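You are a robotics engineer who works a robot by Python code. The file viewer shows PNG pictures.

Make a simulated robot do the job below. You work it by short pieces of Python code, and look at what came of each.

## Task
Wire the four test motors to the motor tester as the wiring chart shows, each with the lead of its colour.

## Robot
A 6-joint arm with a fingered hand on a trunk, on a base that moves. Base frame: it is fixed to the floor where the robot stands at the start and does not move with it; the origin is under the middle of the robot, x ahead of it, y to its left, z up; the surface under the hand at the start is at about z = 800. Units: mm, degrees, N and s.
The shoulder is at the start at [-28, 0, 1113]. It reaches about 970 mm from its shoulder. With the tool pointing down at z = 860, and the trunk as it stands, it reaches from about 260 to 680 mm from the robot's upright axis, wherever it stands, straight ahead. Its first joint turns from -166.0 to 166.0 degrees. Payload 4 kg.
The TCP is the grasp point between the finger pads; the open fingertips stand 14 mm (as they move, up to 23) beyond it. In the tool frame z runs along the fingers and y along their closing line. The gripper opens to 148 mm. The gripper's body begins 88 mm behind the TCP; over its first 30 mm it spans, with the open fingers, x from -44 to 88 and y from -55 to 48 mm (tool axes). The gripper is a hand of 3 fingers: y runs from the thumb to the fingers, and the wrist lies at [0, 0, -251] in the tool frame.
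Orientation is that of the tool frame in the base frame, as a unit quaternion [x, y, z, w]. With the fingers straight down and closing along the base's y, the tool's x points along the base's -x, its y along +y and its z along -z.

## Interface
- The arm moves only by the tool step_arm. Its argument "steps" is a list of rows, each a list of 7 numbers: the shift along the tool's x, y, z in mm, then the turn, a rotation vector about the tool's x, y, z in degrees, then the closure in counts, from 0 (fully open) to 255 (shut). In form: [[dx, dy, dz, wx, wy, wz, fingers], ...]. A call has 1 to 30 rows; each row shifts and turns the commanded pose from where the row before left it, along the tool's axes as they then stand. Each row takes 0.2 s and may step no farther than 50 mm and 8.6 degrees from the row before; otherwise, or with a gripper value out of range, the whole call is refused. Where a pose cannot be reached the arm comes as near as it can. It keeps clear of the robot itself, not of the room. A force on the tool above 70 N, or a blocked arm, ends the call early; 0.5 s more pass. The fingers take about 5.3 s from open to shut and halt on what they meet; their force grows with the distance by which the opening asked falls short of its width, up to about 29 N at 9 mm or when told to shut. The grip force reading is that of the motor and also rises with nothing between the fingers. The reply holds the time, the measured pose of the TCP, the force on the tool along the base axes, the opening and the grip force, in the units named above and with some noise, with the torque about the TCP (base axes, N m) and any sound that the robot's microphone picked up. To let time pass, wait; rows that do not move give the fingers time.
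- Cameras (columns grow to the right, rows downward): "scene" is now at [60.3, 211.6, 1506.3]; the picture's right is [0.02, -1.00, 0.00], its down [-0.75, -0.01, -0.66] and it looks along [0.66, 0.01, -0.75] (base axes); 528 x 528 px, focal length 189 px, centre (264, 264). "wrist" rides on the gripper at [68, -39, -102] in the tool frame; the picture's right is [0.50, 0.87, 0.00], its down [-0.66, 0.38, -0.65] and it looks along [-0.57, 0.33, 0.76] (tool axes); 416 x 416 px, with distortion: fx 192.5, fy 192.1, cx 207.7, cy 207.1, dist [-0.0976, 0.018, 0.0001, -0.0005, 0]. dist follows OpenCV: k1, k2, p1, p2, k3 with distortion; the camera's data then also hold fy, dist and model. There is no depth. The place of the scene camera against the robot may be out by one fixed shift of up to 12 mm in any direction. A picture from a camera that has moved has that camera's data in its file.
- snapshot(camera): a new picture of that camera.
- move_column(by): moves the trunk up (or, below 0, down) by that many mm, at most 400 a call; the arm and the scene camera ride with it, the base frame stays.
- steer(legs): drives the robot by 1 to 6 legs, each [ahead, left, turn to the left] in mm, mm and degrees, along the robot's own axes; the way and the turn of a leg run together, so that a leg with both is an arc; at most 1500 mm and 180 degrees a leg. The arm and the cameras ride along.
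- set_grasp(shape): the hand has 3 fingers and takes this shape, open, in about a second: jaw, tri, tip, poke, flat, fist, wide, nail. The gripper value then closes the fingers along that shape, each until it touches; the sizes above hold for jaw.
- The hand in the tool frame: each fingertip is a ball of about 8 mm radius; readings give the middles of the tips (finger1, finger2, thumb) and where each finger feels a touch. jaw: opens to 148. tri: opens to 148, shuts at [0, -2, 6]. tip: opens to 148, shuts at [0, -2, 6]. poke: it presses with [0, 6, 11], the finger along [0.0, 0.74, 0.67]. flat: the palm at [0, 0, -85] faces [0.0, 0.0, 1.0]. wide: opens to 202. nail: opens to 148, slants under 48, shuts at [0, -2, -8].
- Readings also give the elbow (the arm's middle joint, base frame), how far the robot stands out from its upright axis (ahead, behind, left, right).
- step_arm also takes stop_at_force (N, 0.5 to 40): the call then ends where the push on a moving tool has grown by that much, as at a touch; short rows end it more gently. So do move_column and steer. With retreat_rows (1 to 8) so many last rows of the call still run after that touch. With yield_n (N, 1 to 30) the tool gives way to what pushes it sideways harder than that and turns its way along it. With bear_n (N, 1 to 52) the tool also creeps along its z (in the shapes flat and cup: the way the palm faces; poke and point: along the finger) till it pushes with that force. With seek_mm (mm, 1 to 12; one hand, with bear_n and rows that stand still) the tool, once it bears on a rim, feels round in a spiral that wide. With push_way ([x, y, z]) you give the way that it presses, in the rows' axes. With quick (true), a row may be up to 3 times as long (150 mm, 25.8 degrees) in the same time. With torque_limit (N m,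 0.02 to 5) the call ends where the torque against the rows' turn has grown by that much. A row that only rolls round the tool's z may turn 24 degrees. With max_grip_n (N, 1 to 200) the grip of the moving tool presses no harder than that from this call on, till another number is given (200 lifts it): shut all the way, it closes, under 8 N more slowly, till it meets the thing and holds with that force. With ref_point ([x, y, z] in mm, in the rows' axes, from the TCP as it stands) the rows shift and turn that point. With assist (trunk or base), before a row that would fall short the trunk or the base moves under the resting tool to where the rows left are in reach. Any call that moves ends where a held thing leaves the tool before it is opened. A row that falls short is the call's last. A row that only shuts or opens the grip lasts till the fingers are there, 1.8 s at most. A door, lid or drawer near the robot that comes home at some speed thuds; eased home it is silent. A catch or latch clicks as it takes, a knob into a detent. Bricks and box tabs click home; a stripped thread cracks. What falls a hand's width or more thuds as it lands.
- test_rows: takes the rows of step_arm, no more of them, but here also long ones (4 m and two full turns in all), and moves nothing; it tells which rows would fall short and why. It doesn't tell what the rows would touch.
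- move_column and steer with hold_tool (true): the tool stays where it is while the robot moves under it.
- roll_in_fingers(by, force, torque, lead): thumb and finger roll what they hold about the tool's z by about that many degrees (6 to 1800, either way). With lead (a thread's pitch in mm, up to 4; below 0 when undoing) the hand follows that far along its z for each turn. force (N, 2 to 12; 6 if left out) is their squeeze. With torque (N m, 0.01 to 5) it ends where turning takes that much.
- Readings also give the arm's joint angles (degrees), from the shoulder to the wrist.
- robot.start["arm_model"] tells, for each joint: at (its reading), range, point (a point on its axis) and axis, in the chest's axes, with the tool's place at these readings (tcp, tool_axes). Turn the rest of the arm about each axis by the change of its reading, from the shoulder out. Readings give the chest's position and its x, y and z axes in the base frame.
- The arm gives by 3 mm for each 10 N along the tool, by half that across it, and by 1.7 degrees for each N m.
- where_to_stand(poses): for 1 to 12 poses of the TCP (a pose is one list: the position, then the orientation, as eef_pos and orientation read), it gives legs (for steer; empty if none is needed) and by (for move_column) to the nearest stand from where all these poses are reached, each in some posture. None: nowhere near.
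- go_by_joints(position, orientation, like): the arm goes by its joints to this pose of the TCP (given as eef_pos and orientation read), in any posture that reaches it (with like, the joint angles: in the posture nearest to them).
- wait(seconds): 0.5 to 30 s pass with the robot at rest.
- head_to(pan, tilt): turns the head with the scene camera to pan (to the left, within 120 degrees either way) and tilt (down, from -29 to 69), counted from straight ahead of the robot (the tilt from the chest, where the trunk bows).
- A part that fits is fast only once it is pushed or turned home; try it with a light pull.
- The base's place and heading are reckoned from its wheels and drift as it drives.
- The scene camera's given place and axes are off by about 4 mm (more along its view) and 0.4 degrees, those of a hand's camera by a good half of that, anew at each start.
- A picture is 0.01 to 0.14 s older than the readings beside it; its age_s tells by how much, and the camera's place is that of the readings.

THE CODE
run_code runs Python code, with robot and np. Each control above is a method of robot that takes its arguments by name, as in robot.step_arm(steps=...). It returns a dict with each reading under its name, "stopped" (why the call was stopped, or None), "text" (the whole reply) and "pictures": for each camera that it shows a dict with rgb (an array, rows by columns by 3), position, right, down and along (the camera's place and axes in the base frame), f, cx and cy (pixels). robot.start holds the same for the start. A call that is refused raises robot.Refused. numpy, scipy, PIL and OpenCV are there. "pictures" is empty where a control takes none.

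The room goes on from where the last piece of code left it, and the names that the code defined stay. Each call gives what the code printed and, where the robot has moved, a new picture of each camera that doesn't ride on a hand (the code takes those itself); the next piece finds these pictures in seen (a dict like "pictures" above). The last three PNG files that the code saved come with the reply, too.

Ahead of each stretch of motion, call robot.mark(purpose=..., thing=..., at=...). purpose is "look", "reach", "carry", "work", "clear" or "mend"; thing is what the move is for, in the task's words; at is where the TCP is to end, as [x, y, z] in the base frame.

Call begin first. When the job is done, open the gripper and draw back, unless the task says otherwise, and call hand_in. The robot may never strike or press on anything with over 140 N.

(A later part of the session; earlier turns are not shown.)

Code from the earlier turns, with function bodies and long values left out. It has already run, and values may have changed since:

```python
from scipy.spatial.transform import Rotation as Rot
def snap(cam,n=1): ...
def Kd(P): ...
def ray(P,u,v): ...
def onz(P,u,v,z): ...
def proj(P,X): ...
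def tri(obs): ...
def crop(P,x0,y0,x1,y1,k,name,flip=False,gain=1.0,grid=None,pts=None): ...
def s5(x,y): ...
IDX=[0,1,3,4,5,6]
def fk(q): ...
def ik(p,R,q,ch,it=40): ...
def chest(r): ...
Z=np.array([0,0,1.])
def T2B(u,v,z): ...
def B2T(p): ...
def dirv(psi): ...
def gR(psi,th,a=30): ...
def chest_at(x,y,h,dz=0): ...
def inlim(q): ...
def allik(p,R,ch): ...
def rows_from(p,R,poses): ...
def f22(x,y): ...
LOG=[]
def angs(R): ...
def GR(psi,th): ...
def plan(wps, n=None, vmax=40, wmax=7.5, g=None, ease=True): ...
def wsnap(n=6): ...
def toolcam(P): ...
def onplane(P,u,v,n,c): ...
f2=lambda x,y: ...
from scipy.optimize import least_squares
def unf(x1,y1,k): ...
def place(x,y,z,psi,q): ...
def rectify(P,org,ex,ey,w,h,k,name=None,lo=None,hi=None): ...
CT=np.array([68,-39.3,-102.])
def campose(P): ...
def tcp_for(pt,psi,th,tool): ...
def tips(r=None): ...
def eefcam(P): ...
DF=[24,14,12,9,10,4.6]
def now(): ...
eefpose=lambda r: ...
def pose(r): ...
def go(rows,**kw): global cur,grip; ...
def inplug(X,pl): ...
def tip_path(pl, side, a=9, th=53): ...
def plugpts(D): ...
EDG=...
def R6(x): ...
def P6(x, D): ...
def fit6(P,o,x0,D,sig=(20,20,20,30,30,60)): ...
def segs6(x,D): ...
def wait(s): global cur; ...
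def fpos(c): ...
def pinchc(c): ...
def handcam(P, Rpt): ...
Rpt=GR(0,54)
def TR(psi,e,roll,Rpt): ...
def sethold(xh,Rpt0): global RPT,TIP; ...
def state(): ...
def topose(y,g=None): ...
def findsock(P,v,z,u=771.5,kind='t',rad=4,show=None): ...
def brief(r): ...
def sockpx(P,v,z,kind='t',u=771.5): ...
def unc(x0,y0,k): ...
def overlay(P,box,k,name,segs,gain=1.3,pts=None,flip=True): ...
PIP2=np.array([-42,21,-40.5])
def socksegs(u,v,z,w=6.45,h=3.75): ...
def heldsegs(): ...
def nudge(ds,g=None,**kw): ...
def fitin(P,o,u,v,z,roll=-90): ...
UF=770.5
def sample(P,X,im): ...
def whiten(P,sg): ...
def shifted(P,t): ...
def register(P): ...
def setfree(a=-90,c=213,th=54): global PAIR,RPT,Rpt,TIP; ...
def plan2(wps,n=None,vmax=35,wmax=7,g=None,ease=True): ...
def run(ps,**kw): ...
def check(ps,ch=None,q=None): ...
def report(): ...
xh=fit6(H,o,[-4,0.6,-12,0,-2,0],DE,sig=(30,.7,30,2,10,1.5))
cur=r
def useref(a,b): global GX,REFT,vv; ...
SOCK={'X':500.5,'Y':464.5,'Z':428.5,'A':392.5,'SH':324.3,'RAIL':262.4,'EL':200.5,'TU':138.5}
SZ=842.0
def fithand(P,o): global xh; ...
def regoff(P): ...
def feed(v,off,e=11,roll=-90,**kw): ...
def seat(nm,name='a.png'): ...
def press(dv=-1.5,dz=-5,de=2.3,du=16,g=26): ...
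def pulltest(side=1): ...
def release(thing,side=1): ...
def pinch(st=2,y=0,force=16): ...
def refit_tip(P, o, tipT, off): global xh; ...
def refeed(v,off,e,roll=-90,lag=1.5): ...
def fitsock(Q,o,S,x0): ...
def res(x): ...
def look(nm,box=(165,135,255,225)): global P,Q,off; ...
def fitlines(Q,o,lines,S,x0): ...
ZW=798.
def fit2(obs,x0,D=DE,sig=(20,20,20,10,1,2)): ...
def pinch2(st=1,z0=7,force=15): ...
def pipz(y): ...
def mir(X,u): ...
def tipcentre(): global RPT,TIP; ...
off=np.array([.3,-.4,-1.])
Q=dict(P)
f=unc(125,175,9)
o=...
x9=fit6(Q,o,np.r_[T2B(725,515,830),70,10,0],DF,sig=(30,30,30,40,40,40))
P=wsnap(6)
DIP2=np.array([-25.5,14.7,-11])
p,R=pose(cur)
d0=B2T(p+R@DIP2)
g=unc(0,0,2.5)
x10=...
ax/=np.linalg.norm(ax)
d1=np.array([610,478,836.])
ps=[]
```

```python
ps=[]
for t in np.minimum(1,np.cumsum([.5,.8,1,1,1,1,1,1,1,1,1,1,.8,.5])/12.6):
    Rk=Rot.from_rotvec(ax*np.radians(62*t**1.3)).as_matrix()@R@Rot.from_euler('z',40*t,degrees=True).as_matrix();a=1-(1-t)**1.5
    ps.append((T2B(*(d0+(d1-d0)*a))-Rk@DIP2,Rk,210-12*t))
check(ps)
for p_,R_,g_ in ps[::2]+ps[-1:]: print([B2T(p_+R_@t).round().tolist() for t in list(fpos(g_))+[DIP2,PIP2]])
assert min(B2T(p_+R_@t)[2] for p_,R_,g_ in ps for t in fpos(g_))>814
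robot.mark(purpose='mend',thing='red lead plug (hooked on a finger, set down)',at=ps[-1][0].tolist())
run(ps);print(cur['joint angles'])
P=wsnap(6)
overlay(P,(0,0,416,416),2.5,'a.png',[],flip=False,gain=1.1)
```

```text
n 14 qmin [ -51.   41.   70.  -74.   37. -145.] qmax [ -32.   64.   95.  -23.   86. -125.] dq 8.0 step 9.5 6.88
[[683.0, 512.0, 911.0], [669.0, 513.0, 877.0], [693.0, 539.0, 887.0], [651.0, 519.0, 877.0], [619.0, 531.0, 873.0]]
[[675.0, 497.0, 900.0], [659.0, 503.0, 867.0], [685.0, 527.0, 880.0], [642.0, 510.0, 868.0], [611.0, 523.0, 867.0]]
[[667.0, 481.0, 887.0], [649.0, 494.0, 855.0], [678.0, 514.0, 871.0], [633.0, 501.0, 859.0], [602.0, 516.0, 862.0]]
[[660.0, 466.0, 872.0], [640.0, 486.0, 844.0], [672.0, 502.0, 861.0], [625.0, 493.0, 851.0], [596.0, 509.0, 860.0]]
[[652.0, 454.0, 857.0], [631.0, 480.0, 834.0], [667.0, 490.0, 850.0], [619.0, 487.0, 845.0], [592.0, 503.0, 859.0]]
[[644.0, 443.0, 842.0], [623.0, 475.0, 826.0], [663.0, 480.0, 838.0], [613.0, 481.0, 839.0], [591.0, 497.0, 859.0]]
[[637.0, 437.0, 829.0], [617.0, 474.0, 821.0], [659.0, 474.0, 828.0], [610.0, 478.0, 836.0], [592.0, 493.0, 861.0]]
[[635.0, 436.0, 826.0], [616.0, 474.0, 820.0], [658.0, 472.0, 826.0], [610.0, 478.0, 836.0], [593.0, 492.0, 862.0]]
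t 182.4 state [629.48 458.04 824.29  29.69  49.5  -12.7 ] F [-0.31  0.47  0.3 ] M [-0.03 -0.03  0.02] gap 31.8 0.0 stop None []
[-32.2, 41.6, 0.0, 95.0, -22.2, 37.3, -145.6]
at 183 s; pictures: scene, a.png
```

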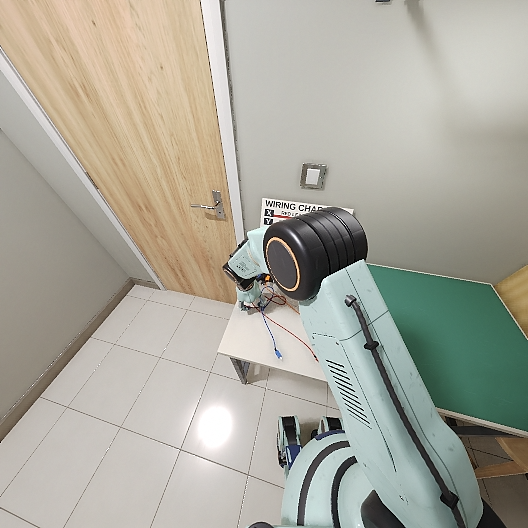

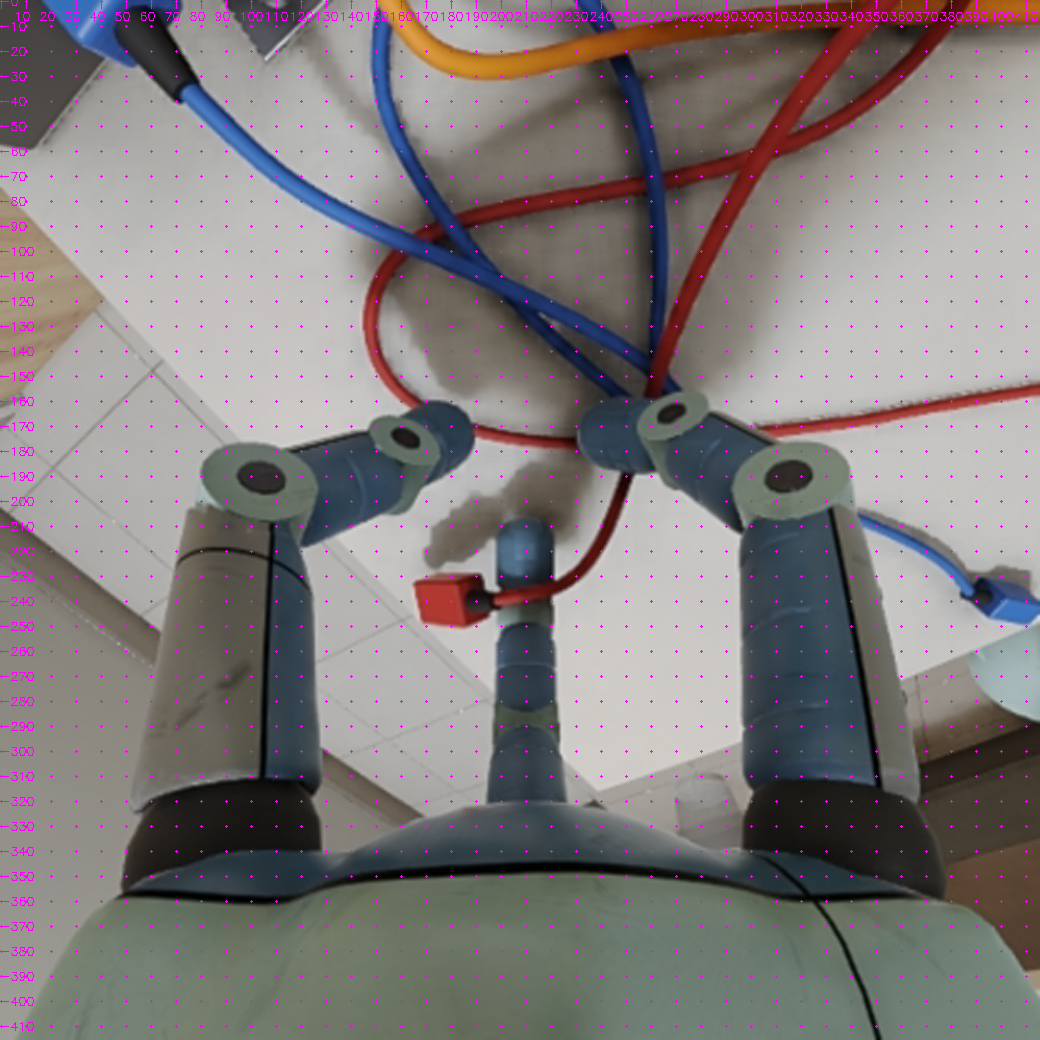

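```python
p,R=pose(cur)
inw=R@np.array([.866,-.5,0]);ax=np.cross(inw,-Z);ax/=np.linalg.norm(ax);print(B2T(inw),B2T(R[:,2]))
t0=B2T(p+R@fpos(198)[1]);ps=[]
for t in (.15,.35,.55,.75,.9,1,1):
    Rk=Rot.from_rotvec(ax*np.radians(18*t)).as_matrix()@R;c=198-58*t
    ps.append((T2B(*(t0+np.array([-16,-4,10])*t))-Rk@fpos(c)[1],Rk,c))
check(ps)
for p_,R_,g_ in ps[::2]: print([B2T(p_+R_@t).round().tolist() for t in list(fpos(g_))+[CT,[0,0,-251]]])
```

```text
[ 0.84 -0.53  0.16] [ 0.12 -0.1  -0.99]
BAD [634.61 448.94 828.29] [ -24.25   42.27    0.     92.26    4.56   41.45 -174.83] 7.016806464825324e-06
BAD [634.42 447.66 827.77] [ -23.39   42.61    0.     91.75    7.04   42.47 -177.53] 1.288730321633124e-06
BAD [634.42 447.66 827.77] [ -23.39   42.61    0.     91.75    7.04   42.47 -177.53] 1.288730321633124e-06
n 7 qmin [ -31.   41.   92.  -18.   37. -178.] qmax [ -23.   43.   95.    7.   42. -151.] dq 7.0 step 2.9 3.60
Traceback (most recent call last):
  File "code131", line 7, in <module>
    check(ps)
    ~~~~~^^^^
  File "code63", line 10, in check
    assert not bad and ms[0]<50 and ms[1]<8.6
           ^^^^^^^^^^^^^^^^^^^^^^^^^^^^^^^^^^
AssertionError
at 183 s; pictures: none, as the robot has not moved
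```

```python
ps=[]
for t in (.15,.35,.55,.75,.9,1,1):
    Rk=Rot.from_rotvec(ax*np.radians(16*t)).as_matrix()@R@Rot.from_euler('z',8*t,degrees=True).as_matrix();c=198-58*t
    ps.append((T2B(*(t0+np.array([-16,-4,10])*t))-Rk@fpos(c)[1],Rk,c))
check(ps)
for p_,R_,g_ in ps[::2]: print([B2T(p_+R_@t).round().tolist() for t in list(fpos(g_))+[CT,[0,0,-251]]])
assert min(B2T(p_+R_@t)[2] for p_,R_,g_ in ps for t in fpos(g_))>816
run(ps);print(cur['joint angles'])
P=wsnap(6)
overlay(P,(0,0,416,416),2.5,'a.png',[],flip=False,gain=1.1)
```

```text
n 7 qmin [ -31.   41.   94.  -18.   37. -167.] qmax [ -24.   41.   95.    4.   41. -149.] dq 6.0 step 3.9 3.56
[[633.0, 431.0, 825.0], [613.0, 473.0, 820.0], [659.0, 471.0, 824.0], [691.0, 423.0, 939.0], [612.0, 477.0, 1078.0]]
[[629.0, 418.0, 825.0], [606.0, 472.0, 824.0], [664.0, 465.0, 824.0], [697.0, 406.0, 932.0], [635.0, 455.0, 1081.0]]
[[625.0, 406.0, 823.0], [601.0, 470.0, 828.0], [668.0, 459.0, 821.0], [701.0, 391.0, 924.0], [654.0, 435.0, 1080.0]]
[[623.0, 403.0, 822.0], [599.0, 470.0, 829.0], [669.0, 457.0, 820.0], [702.0, 387.0, 921.0], [659.0, 430.0, 1078.0]]
t 184.3 state [625.84 441.38 827.64  39.98  58.28   9.51] F [-0.01 -0.51  0.1 ] M [0.02 0.02 0.01] gap 65.7 0.1 stop None []
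[-24.2, 41.3, 0.0, 93.6, 4.3, 40.7, -167.0]
at 185 s; pictures: scene, a.png
```

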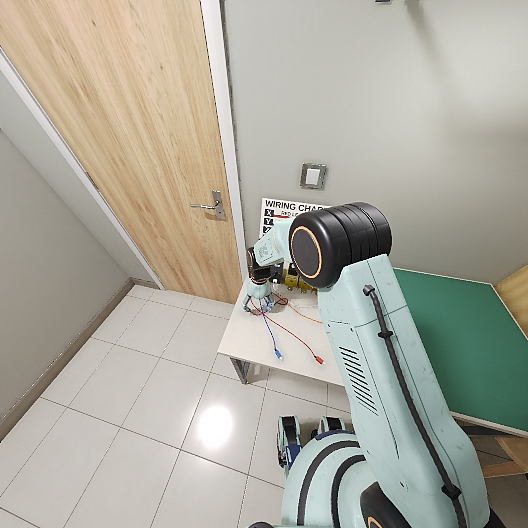

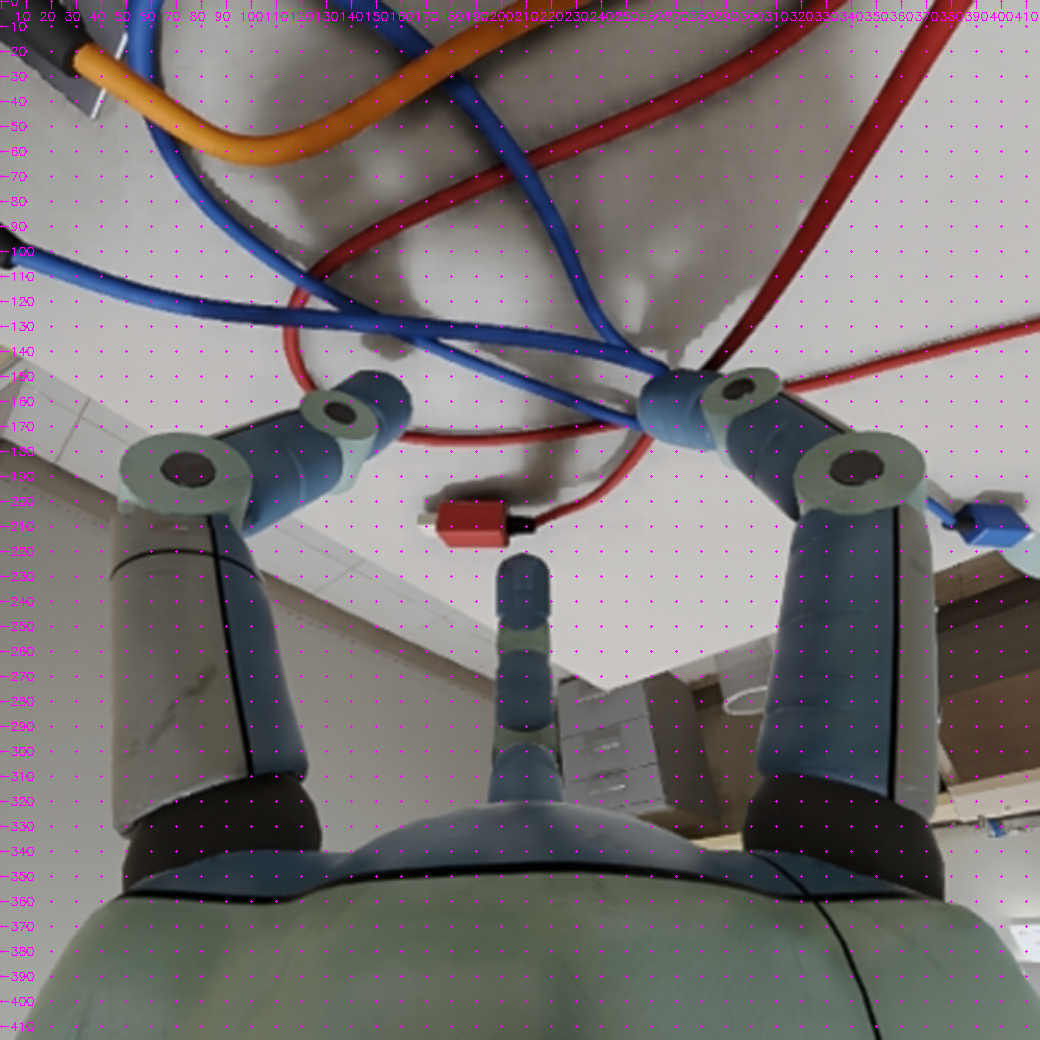

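```python
crop(P,160,180,225,240,16,'a.png',gain=1.3,grid=10)
g=unc(0,0,2.5);A=onz(P,*g(506,524),804);B=onz(P,*g(418,519),804);print(B2T(A),B2T(B),np.linalg.norm(B-A),np.degrees(np.arctan2(*(B-A)[1::-1])))
```

```text
[602.52 474.17 804.  ] [625.82 496.38 804.  ] 32.1980248804058 55.631935770865425
at 185 s; pictures: a.png
```

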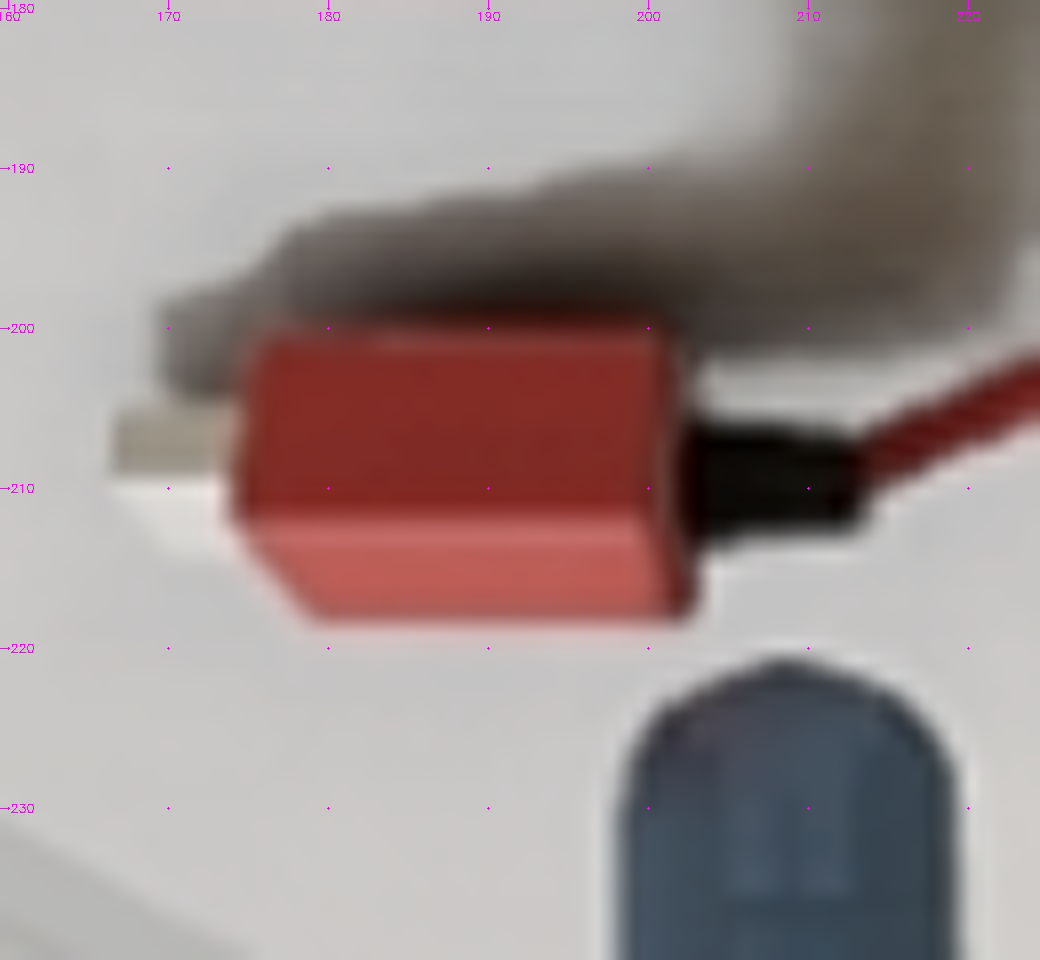

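```python
f=unc(160,180,16)
oa={'bFR':f(252,335),'bRR':f(675,325),'tFR':f(222,518),'tRR':f(668,520),'tFL':f(308,630),'tRL':f(695,628),'nR':f(115,408),'mR':f(107,478),'rel':f(865,475)};Pa=P
x0=np.r_[A,55.6,0,0]
x=fit2([(P,oa)],x0,DF,sig=(20,20,20,10,10,10));x=fit2([(P,oa)],x0,DF,sig=(20,20,.3,10,1,1))
pl=np.r_[x[:2],ZW,x[3]]
setfree(-90,210)
hp,hR,_=topose([*B2T(place(*pl,(-8,0,55))),pl[3],0,0])
print([(q[IDX].round().tolist(),inlim(q)) for q in allik(hp,hR,chest(cur))])
ip,iR,_=topose([UF-30,SOCK['X'],SZ,12,0,0]);print([(q[IDX].round().tolist(),inlim(q)) for q in allik(ip,iR,chest(cur))])
p,R=pose(cur);print(state())
```

```text
fit [604.09 472.24 806.39] [ 69.18   6.82 -13.4 ] sd [1.04 0.69 1.11 1.14 1.06 1.53] maxres 0.6085437318759261
fit [601.96 474.34 804.01] [66.28  2.63 -3.62] sd [0.34 0.25 0.29 0.87 0.7  0.86] maxres 1.8452771217297368
[([-24.0, 36.0, 136.0, -16.0, -53.0, 176.0], np.False_), ([-24.0, 36.0, 136.0, 164.0, 53.0, -4.0], np.False_)]
[([-38.0, 48.0, 100.0, 70.0, -45.0, 148.0], np.True_), ([-38.0, 48.0, 100.0, -110.0, 45.0, -32.0], np.True_)]
[621.94 440.14 825.78  39.98  58.28   9.51]
at 185 s; pictures: none, as the robot has not moved
```

```python
pl=np.r_[T2B(603,473.5,0)[:2],ZW,67.]
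setfree(30,210)
hp,hR,_=topose([*B2T(place(*pl,(-12,0,75))),pl[3],0,0])
qs=[q for q in allik(hp,hR,chest(cur)) if q[5]<0];print(qs);qh=qs[0]
p,R=pose(cur)
ps=[(p+np.array([0,0,z]),R@Rot.from_euler('z',a,degrees=True).as_matrix(),c) for z,a,c in[(10,0,140),(28,4,150),(48,12,170),(62,20,190),(70,28,210)]]
check(ps)
q1,_=ik(ps[-1][0],ps[-1][1],cur['joint angles'],chest(cur));cp,cR=chest(cur)
for t in np.linspace(0,1,8):
    pp,RR,_,_=fk(q1+(qh-q1)*t);pp=cp+cR@pp;RR=cR@RR;print(B2T(pp).round(),B2T(pp+RR@CT).round(),B2T(pp-251*RR[:,2]).round())
```

```text
[array([-23.53,  32.5 ,   0.  , 137.11, -17.67, -50.29,  57.19])]
n 5 qmin [ -25.   34.   94.    4.   41. -167.] qmax [ -24.   40.   94.    4.   48. -138.] dq 8.0 step 20.0 8.00
[632. 443. 900.] [672. 365. 995.] [ 659.  430. 1150.]
[646. 441. 874.] [638. 353. 967.] [ 638.  415. 1124.]
[655. 441. 856.] [602. 357. 938.] [ 616.  399. 1101.]
[657. 443. 846.] [570. 376. 913.] [ 592.  381. 1080.]
[653. 448. 844.] [546. 404. 901.] [ 566.  362. 1063.]
[641. 454. 850.] [528. 433. 909.] [ 538.  341. 1049.]
[622. 460. 864.] [516. 453. 936.] [ 510.  320. 1039.]
[597. 465. 885.] [507. 455. 977.] [ 480.  299. 1032.]
at 185 s; pictures: none, as the robot has not moved
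```

```python
hp,hR,_=topose([*B2T(place(*pl,(-10,0,85))),pl[3],0,0])
robot.mark(purpose='mend',thing='red lead plug (pick up again)',at=topose([*B2T(place(*pl,(-2,0,6))),pl[3],0,0])[0].tolist())
ps=[(p+np.array([0,0,z]),R@Rot.from_euler('z',a,degrees=True).as_matrix(),c) for z,a,c in[(12,0,140),(35,4,150),(62,12,170),(83,20,190),(95,28,210)]]
run(ps)
def byjoints(p,R,like):
    global cur
    r=robot.go_by_joints(position=[float(v) for v in p],orientation=[float(v) for v in Rot.from_matrix(R).as_quat()],like=[float(v) for v in like])
    r['cp']=now();cur=r;LOG.append(r);brief(r);print(r['joint angles']);return r
r=byjoints(hp,hR,qh)
P=wsnap(6)
x0=np.r_[pl[:2],804,pl[3],0,0]
overlay(P,(0,0,416,416),2.5,'a.png',segs6(x0,DF),flip=False,gain=1.1)
```

```text
t 186.2 state [ 637.76  451.93  920.   -125.06   52.08  -11.07] F [ 0.19  0.88 -0.1 ] M [-0.01 -0.01  0.01] gap 29.2 0.7 stop None []
t 190.1 state [597.19 464.64 883.37  67.08  -0.02   0.19] F [-0.12 -0.08  0.2 ] M [-0.01  0.02  0.02] gap 26.0 0.0 stop None []
[-23.7, 30.5, 0.0, 137.2, -18.2, -48.4, 58.2]
at 190 s; pictures: scene, a.png
```

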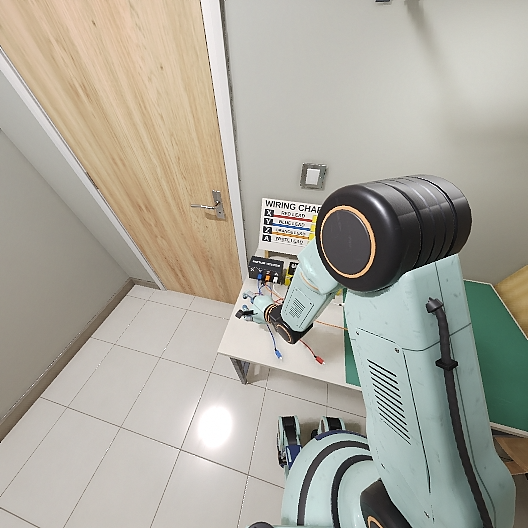

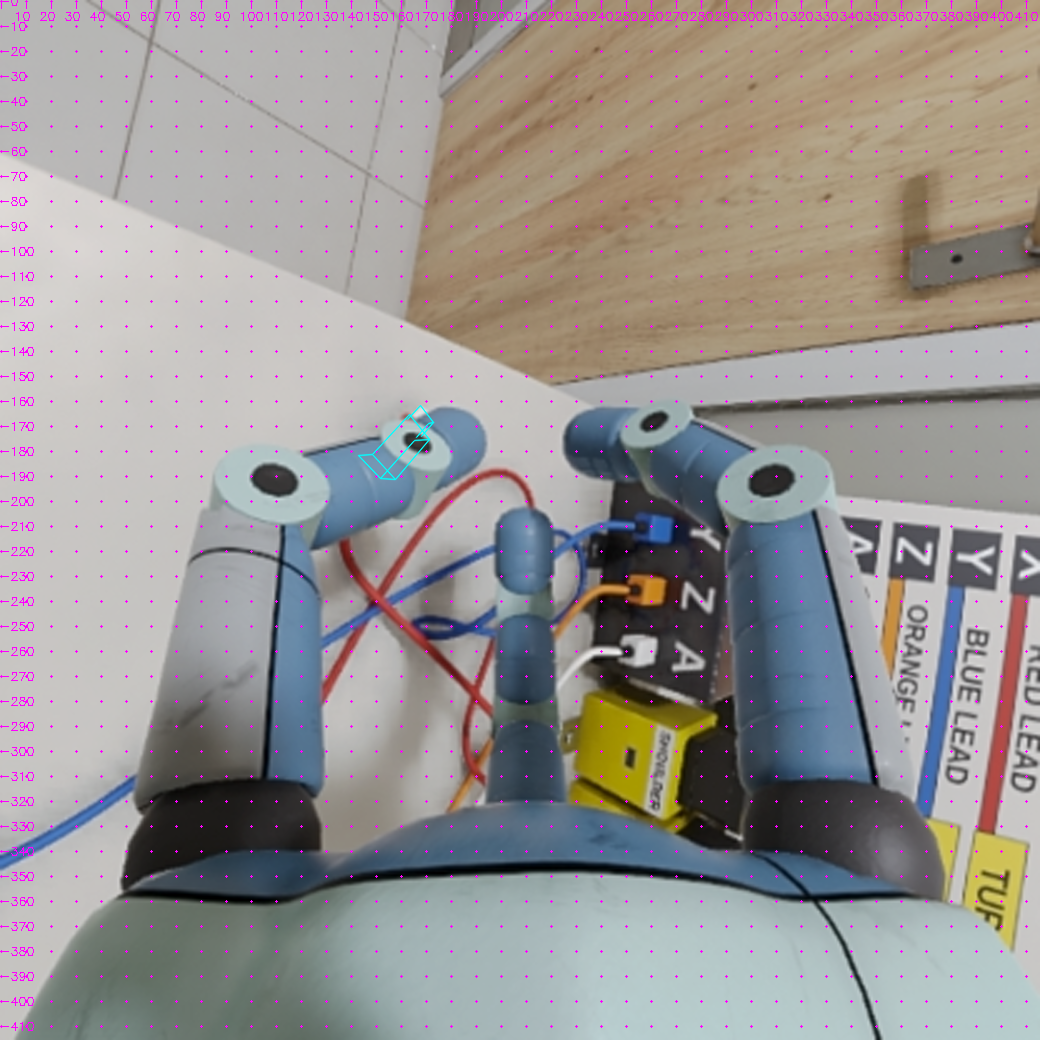

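```python
ps=[topose([*B2T(place(*pl,(a,0,z))),pl[3],0,0],207) for a,z in[(-9,76),(-7,58),(-5,40),(-4,26),(-3,19),(-3,16)]]
check(ps);run(ps)
P=wsnap(6)
overlay(P,(155,135,245,225),12,'a.png',segs6(x0,DF),flip=False,gain=1.2)
overlay(P,(0,0,416,416),2.5,'b.png',[],flip=False,gain=1.1)
```

```text
n 6 qmin [-24.  32. 132. -18. -56.  55.] qmax [-23.  43. 137. -16. -50.  57.] dq 3.0 step 18.1 0.20
t 191.7 state [602.36 472.64 812.95  67.06  -0.05   0.15] F [-0.61  0.03 -0.3 ] M [-0.01 -0.03  0.01] gap 28.4 0.1 stop None []
at 192 s; pictures: scene, a.png, b.png
```

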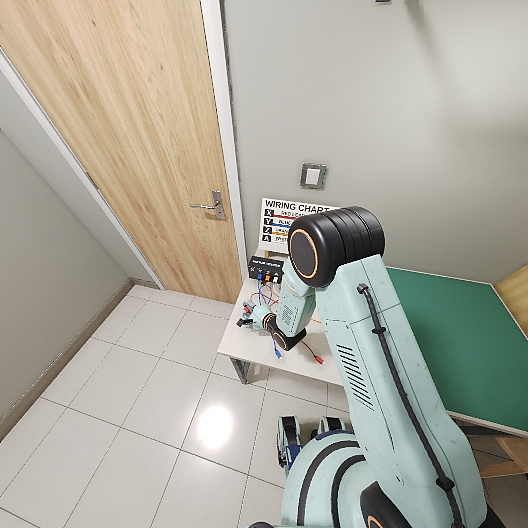

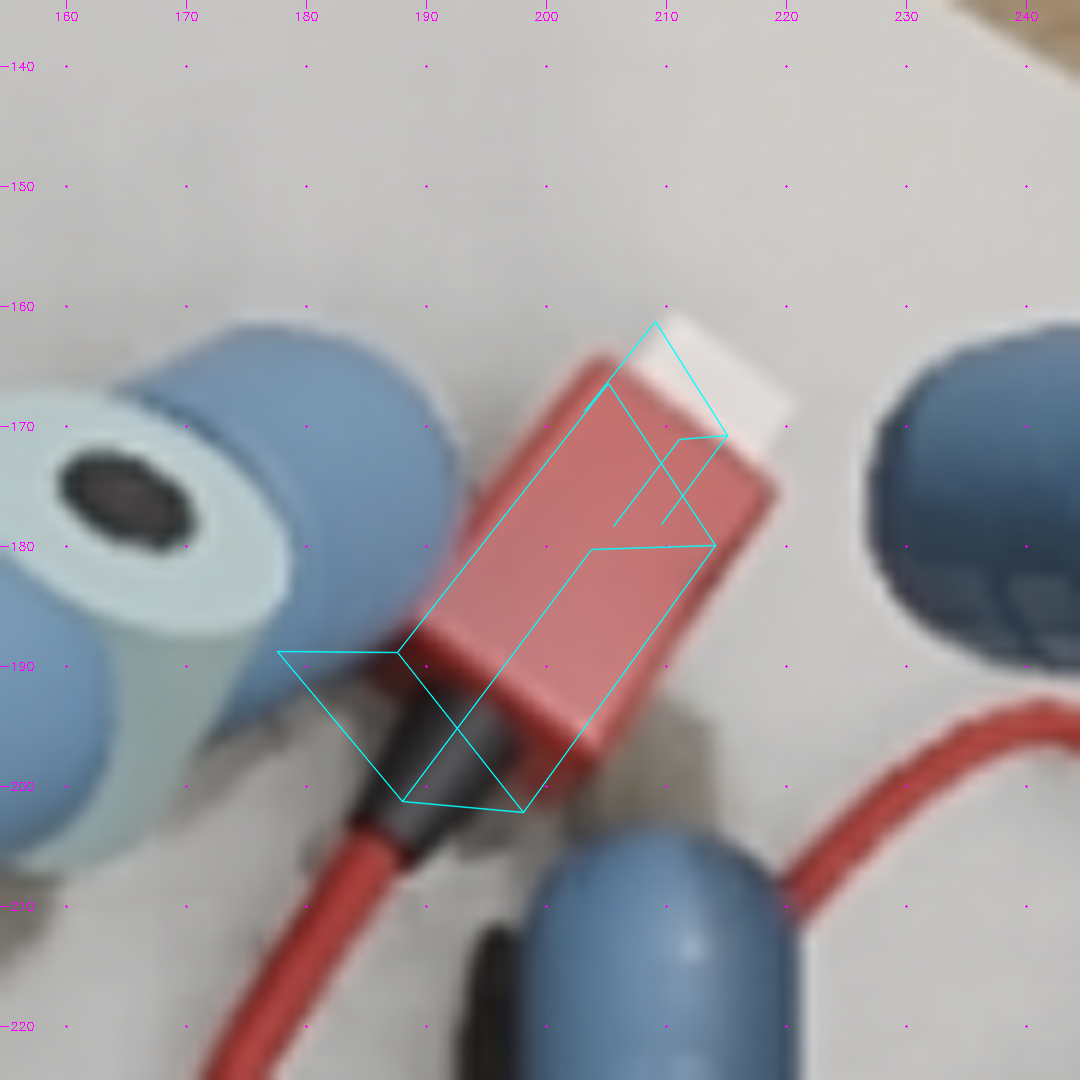

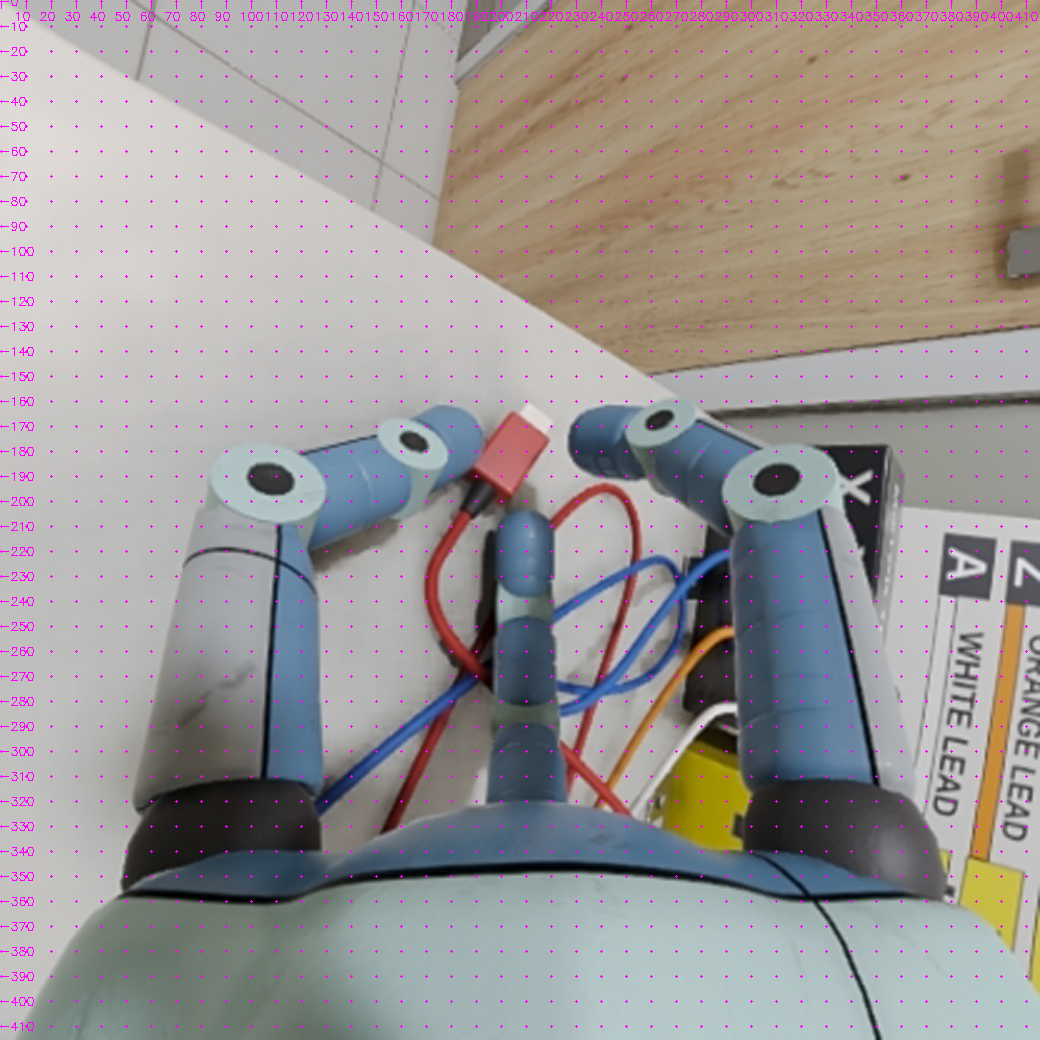

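```python
f=unc(155,135,12)
o={'tFL':f(608,350),'tFR':f(784,492),'tRL':f(412,622),'tRR':f(602,762),'mL':f(677,309),'mR':f(798,402),'rel':f(378,848),'bRL':f(362,660)}
xa=fit2([(P,o)],x0,DF,sig=(20,20,20,20,20,40));xb=fit2([(Pa,oa),(P,o)],x0,DF,sig=(20,20,20,20,20,40))
overlay(P,(155,135,245,225),12,'a.png',segs6(xa,DF),flip=False,gain=1.2)
print(min(v[2] for v in P6(xa,DF).values()),min(v[2] for v in P6(xb,DF).values()))
pl=np.r_[xa[:2],ZW,xa[3]];report()
```

```text
fit [607.08 474.96 805.8 ] [ 68.32  -0.03 -25.66] sd [1.06 0.43 1.3  0.72 1.01 1.39] maxres 1.3383552213553287
fit [604.69 473.73 807.1 ] [ 66.6    4.29 -16.44] sd [0.13 0.1  0.15 0.35 0.38 0.99] maxres 3.062729419363535
797.3602733101511 797.5870137334254
tips [[13.9, 2.3, 41.3], [-4.8, -16.1, 14.6], [-3.8, 21.5, 13.9]] F [-0.3  0.5 -0.3]
at 192 s; pictures: a.png
```

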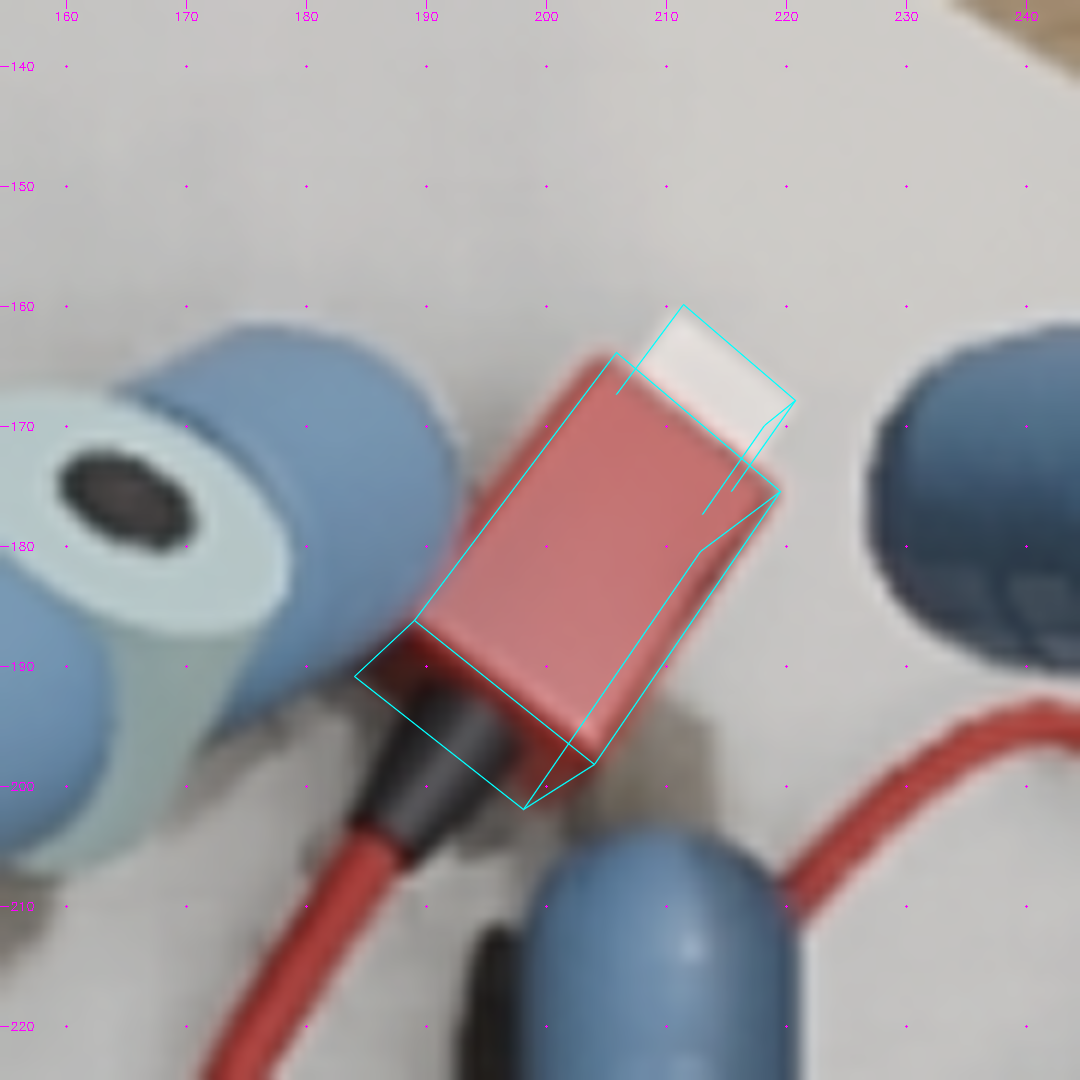

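```python
pl=np.r_[T2B(606,474.4,0)[:2],ZW,67.5]
def pinch3(st=-1.8,z0=6.3,force=14,dpsi=0,roll=0,y=0):
    s=state();psi=pl[3]+360*round((s[3]-pl[3])/360)+dpsi
    ps=[topose([*B2T(place(*pl,(st,y,z0+z))),s[3]+(psi-s[3])*a,0,s[5]+(roll-s[5])*a],c) for z,c,a in[(4,210,.6),(1.7,215,1),(.6,221,1),(0,226,1),(0,255,1),(0,255,1)]]
    check(ps);r=run(ps,max_grip_n=force);report();print(r['fingertips']);return r
r=pinch3(-1.5,6.3,14,0,-5)
P=wsnap(6)
overlay(P,(160,140,250,230),12,'a.png',[],flip=False,gain=1.2)
```

```text
n 6 qmin [-25.  44. 131. -14. -57.  49.] qmax [-24.  45. 132. -12. -56.  51.] dq 3.0 step 5.3 3.10
t 193.6 state [604.15 471.61 805.13  67.29   0.18  -5.31] F [-0.39 -0.03  2.61] M [ 0.04 -0.02 -0.01] gap 19.8 12.0 stop None []
tips [[1.3, 1.2, 22.6], [-1.6, -12.9, 12.6], [-2.4, 12.5, 10.7]] F [-0.3 -0.3  1.3]
  touch 0 [ 5.3 -3.8 16. ] rel [ 4.  -5.  -6.6]
  touch 1 [-0.6 -8.7 11.9] rel [ 1.   4.2 -0.7]
  touch 2 [-2.1  5.3 12. ] rel [ 0.2 -7.1  1.3]
[[4.0, 2.5, 0.4], [-11.9, 8.5, 4.7], [0.7, -13.6, 3.8]]
at 194 s; pictures: scene, a.png
```

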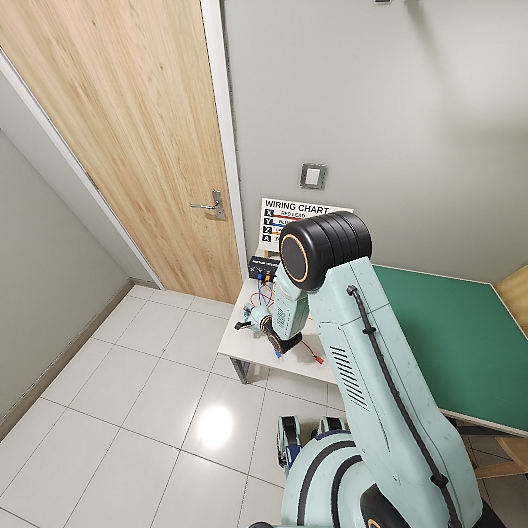

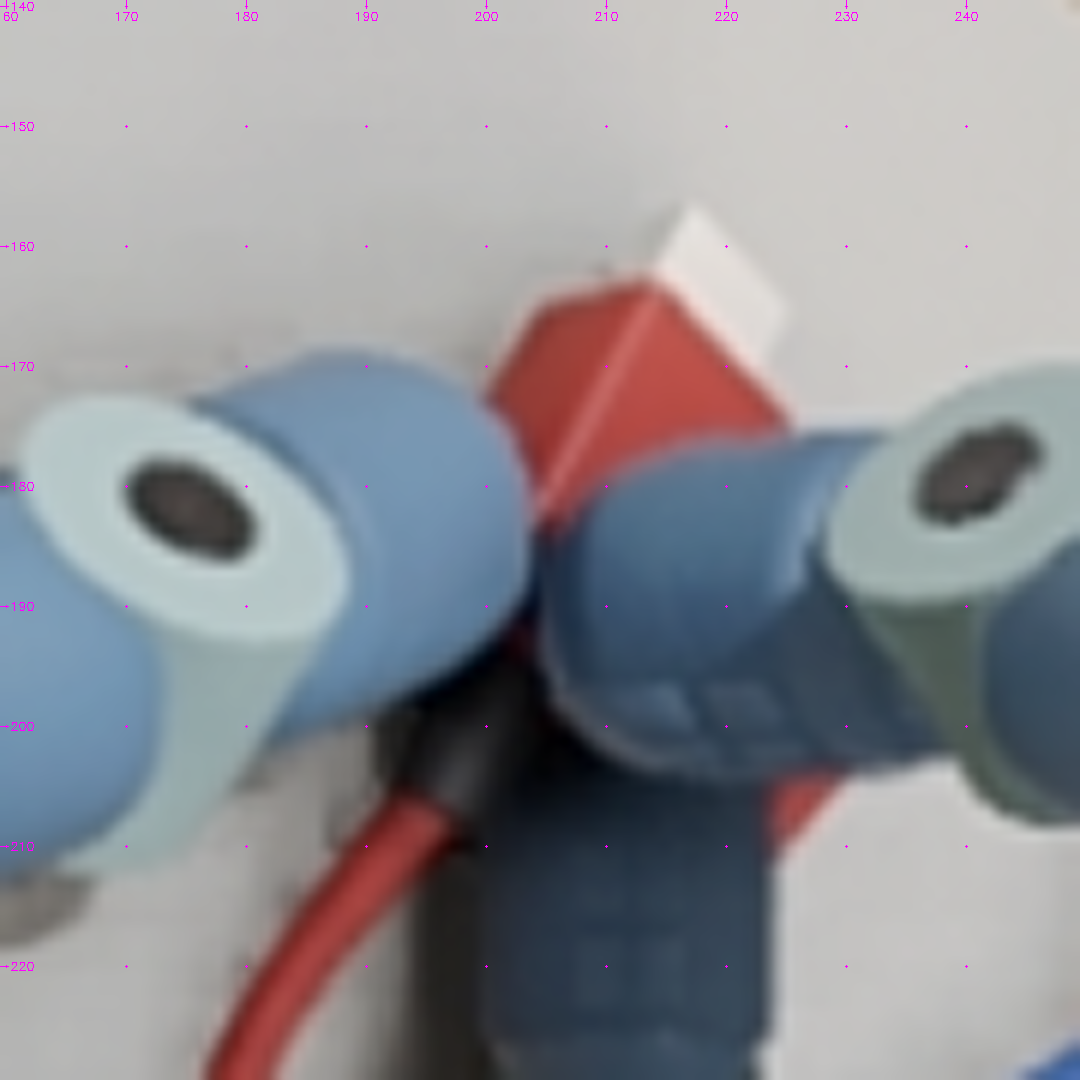

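```python
DH=DF
def fithand(P,o,yb=1.5,sig=(30,.5,30,6,10,8)):
    global xh
    ft=np.array(P['r']['fingertips'])[PAIR].mean(0);y0=(Rpt@ft)[1]+yb*np.sign((Rpt@CT)[1])
    xh=fit6(handcam(P,Rpt),o,[-4,y0,-9,0,0,0],DH,sig=sig);sethold(xh,Rpt)
    print('tips',[(Rpt@t).round(1).tolist() for t in P['r']['fingertips']],'touch',[(Rpt@t).round(1).tolist() if t else None for t in P['r'].get('touch') or []])
def heldsegs():
    p,R=pose(cur);return [(p+R@Rpt.T@a,p+R@Rpt.T@b) for a,b in segs6(xh,DH)]
print(EDG)
EDGR=list(EDG);sw=lambda k:k if k=='rel' else k[:-1]+{'L':'R','R':'L'}[k[-1]]
EDG=[(sw(a),sw(b)) for a,b in EDGR]
f=unc(160,140,12)
o={'tFL':f(650,272),'bFL':f(538,303),'mL':f(695,198),'mR':f(791,305),'rel':f(420,808)}
fithand(P,o);print(state())
robot.mark(purpose='carry',thing='red lead plug to tester socket X',at=topose([UF+9,SOCK['X'],SZ,12,0,0])[0].tolist())
r=nudge([(0,0,4),(1,0,13),(4,0,25),(9,0,35)])
P=wsnap(6);print(cur['fingertips'],cur.get('touch'))
overlay(P,(160,140,250,230),12,'a.png',heldsegs(),flip=False,gain=1.2)
```

```text
[('tRL', 'tRR'), ('tRR', 'tFR'), ('tFR', 'tFL'), ('tFL', 'tRL'), ('bRL', 'bRR'), ('bRR', 'bFR'), ('tRL', 'bRL'), ('tRR', 'bRR'), ('tFR', 'bFR'), ('mL', 'mR'), ('mR', 'nR'), ('mL', 'kL'), ('mR', 'kR'), ('nR', 'jR')]
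fit [ 0.12  0.33 -6.74  5.56  3.01 -8.34] sd [0.49 0.46 0.75 0.66 0.85 1.61] maxres 0.7195521389411397
tips [[3.1, -0.2, 3.6], [0.2, -13.3, -7.7], [-0.6, 12.1, -7.2]] touch [[7.2, -4.5, -3.4], [1.2, -9.1, -8.0], [-0.3, 4.9, -6.6]]
[620.61 502.09 808.13  72.54   3.7  -13.61]
t 194.7 state [628.42 502.66 841.01  72.43   3.64 -13.67] F [-0.13  0.84  0.5 ] M [-0.04  0.01 -0.02] gap 4.9 0.1 stop stopped in row 4: the held thing left the tool; the commanded pose is now the measured one []
[[8.9, 4.9, 6.3], [-7.9, 4.9, 6.2], [0.2, -10.1, 6.6]] None
at 195 s; pictures: scene, a.png
```

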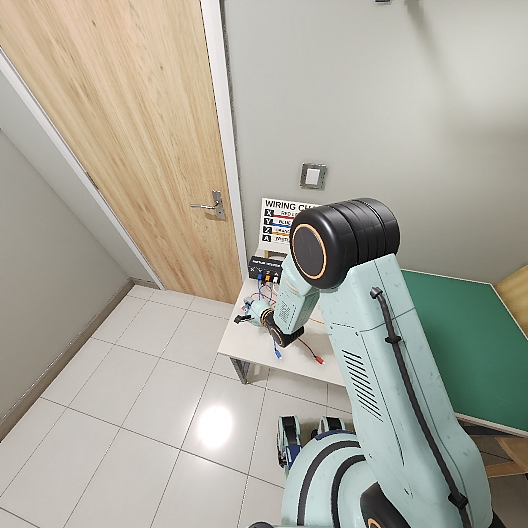

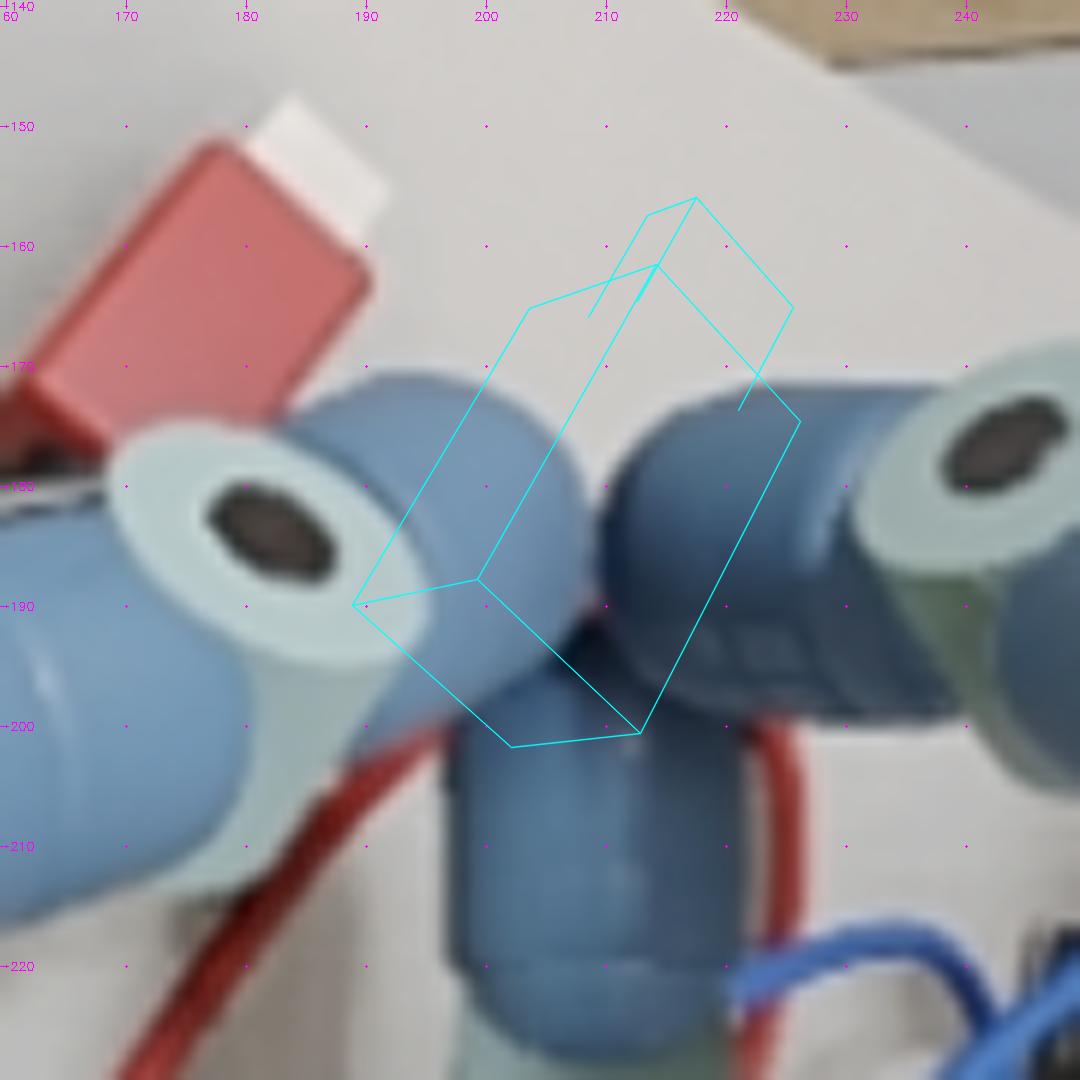

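```python
o={'tFL':f(217,133),'tFR':f(381,280),'tRL':f(23,382),'mL':f(292,91),'mR':f(393,188)}
def fitrest(obs,x0,D,zt,sig=(20,20,20,20,4,40)):
    def res(x):
        M=P6(x,D);return np.r_[np.concatenate([proj(P,M[k])[0]-v for P,o in obs for k,v in o.items()])/.4,(min(v[2] for v in M.values())-zt)/.3,(x-x0)/sig]
    s=least_squares(res,x0);print('fit',B2T(s.x[:3]),s.x[3:],'maxres',np.abs(s.fun[:-7]).max()*.4);return s.x
x=fitrest([(P,o)],xa,DF,797.6)
setfree(30,210);pl=np.r_[x[:2],ZW,x[3]];s=state();print(s,inplug(T2B(*s[:3]),pl))
robot.mark(purpose='mend',thing='red lead plug (slipped, pick up again)',at=topose([*B2T(place(*pl,(2,0,6))),pl[3],0,0])[0].tolist())
tg=np.r_[B2T(place(*pl,(0,0,16))),pl[3],0,-5];d=tg-s
ps=[topose(s+d*a,c) for a,c in[(0,222),(.15,212),(.45,207),(.8,207),(1,207)]]
check(ps);run(ps);P=wsnap(6)
overlay(P,(155,135,245,225),12,'a.png',segs6(x,DF),flip=False,gain=1.2)
```

```text
fit [607.37 482.51 806.66] [ 69.65   1.86 -22.94] maxres 0.4950080292007044
[611.91 472.21 837.97  67.18   0.12  -5.36] [-6.27 -9.35 39.97]
n 5 qmin [-25.  39. 131. -14. -55.  49.] qmax [-25.  44. 133. -12. -53.  49.] dq 2.0 step 9.3 0.87
t 196.6 state [607.17 482.64 812.91  69.43  -0.17  -5.18] F [-0.04 -0.2   0.  ] M [-0.01 -0.01 -0.05] gap 27.5 0.0 stop None []
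at 197 s; pictures: scene, a.png
```

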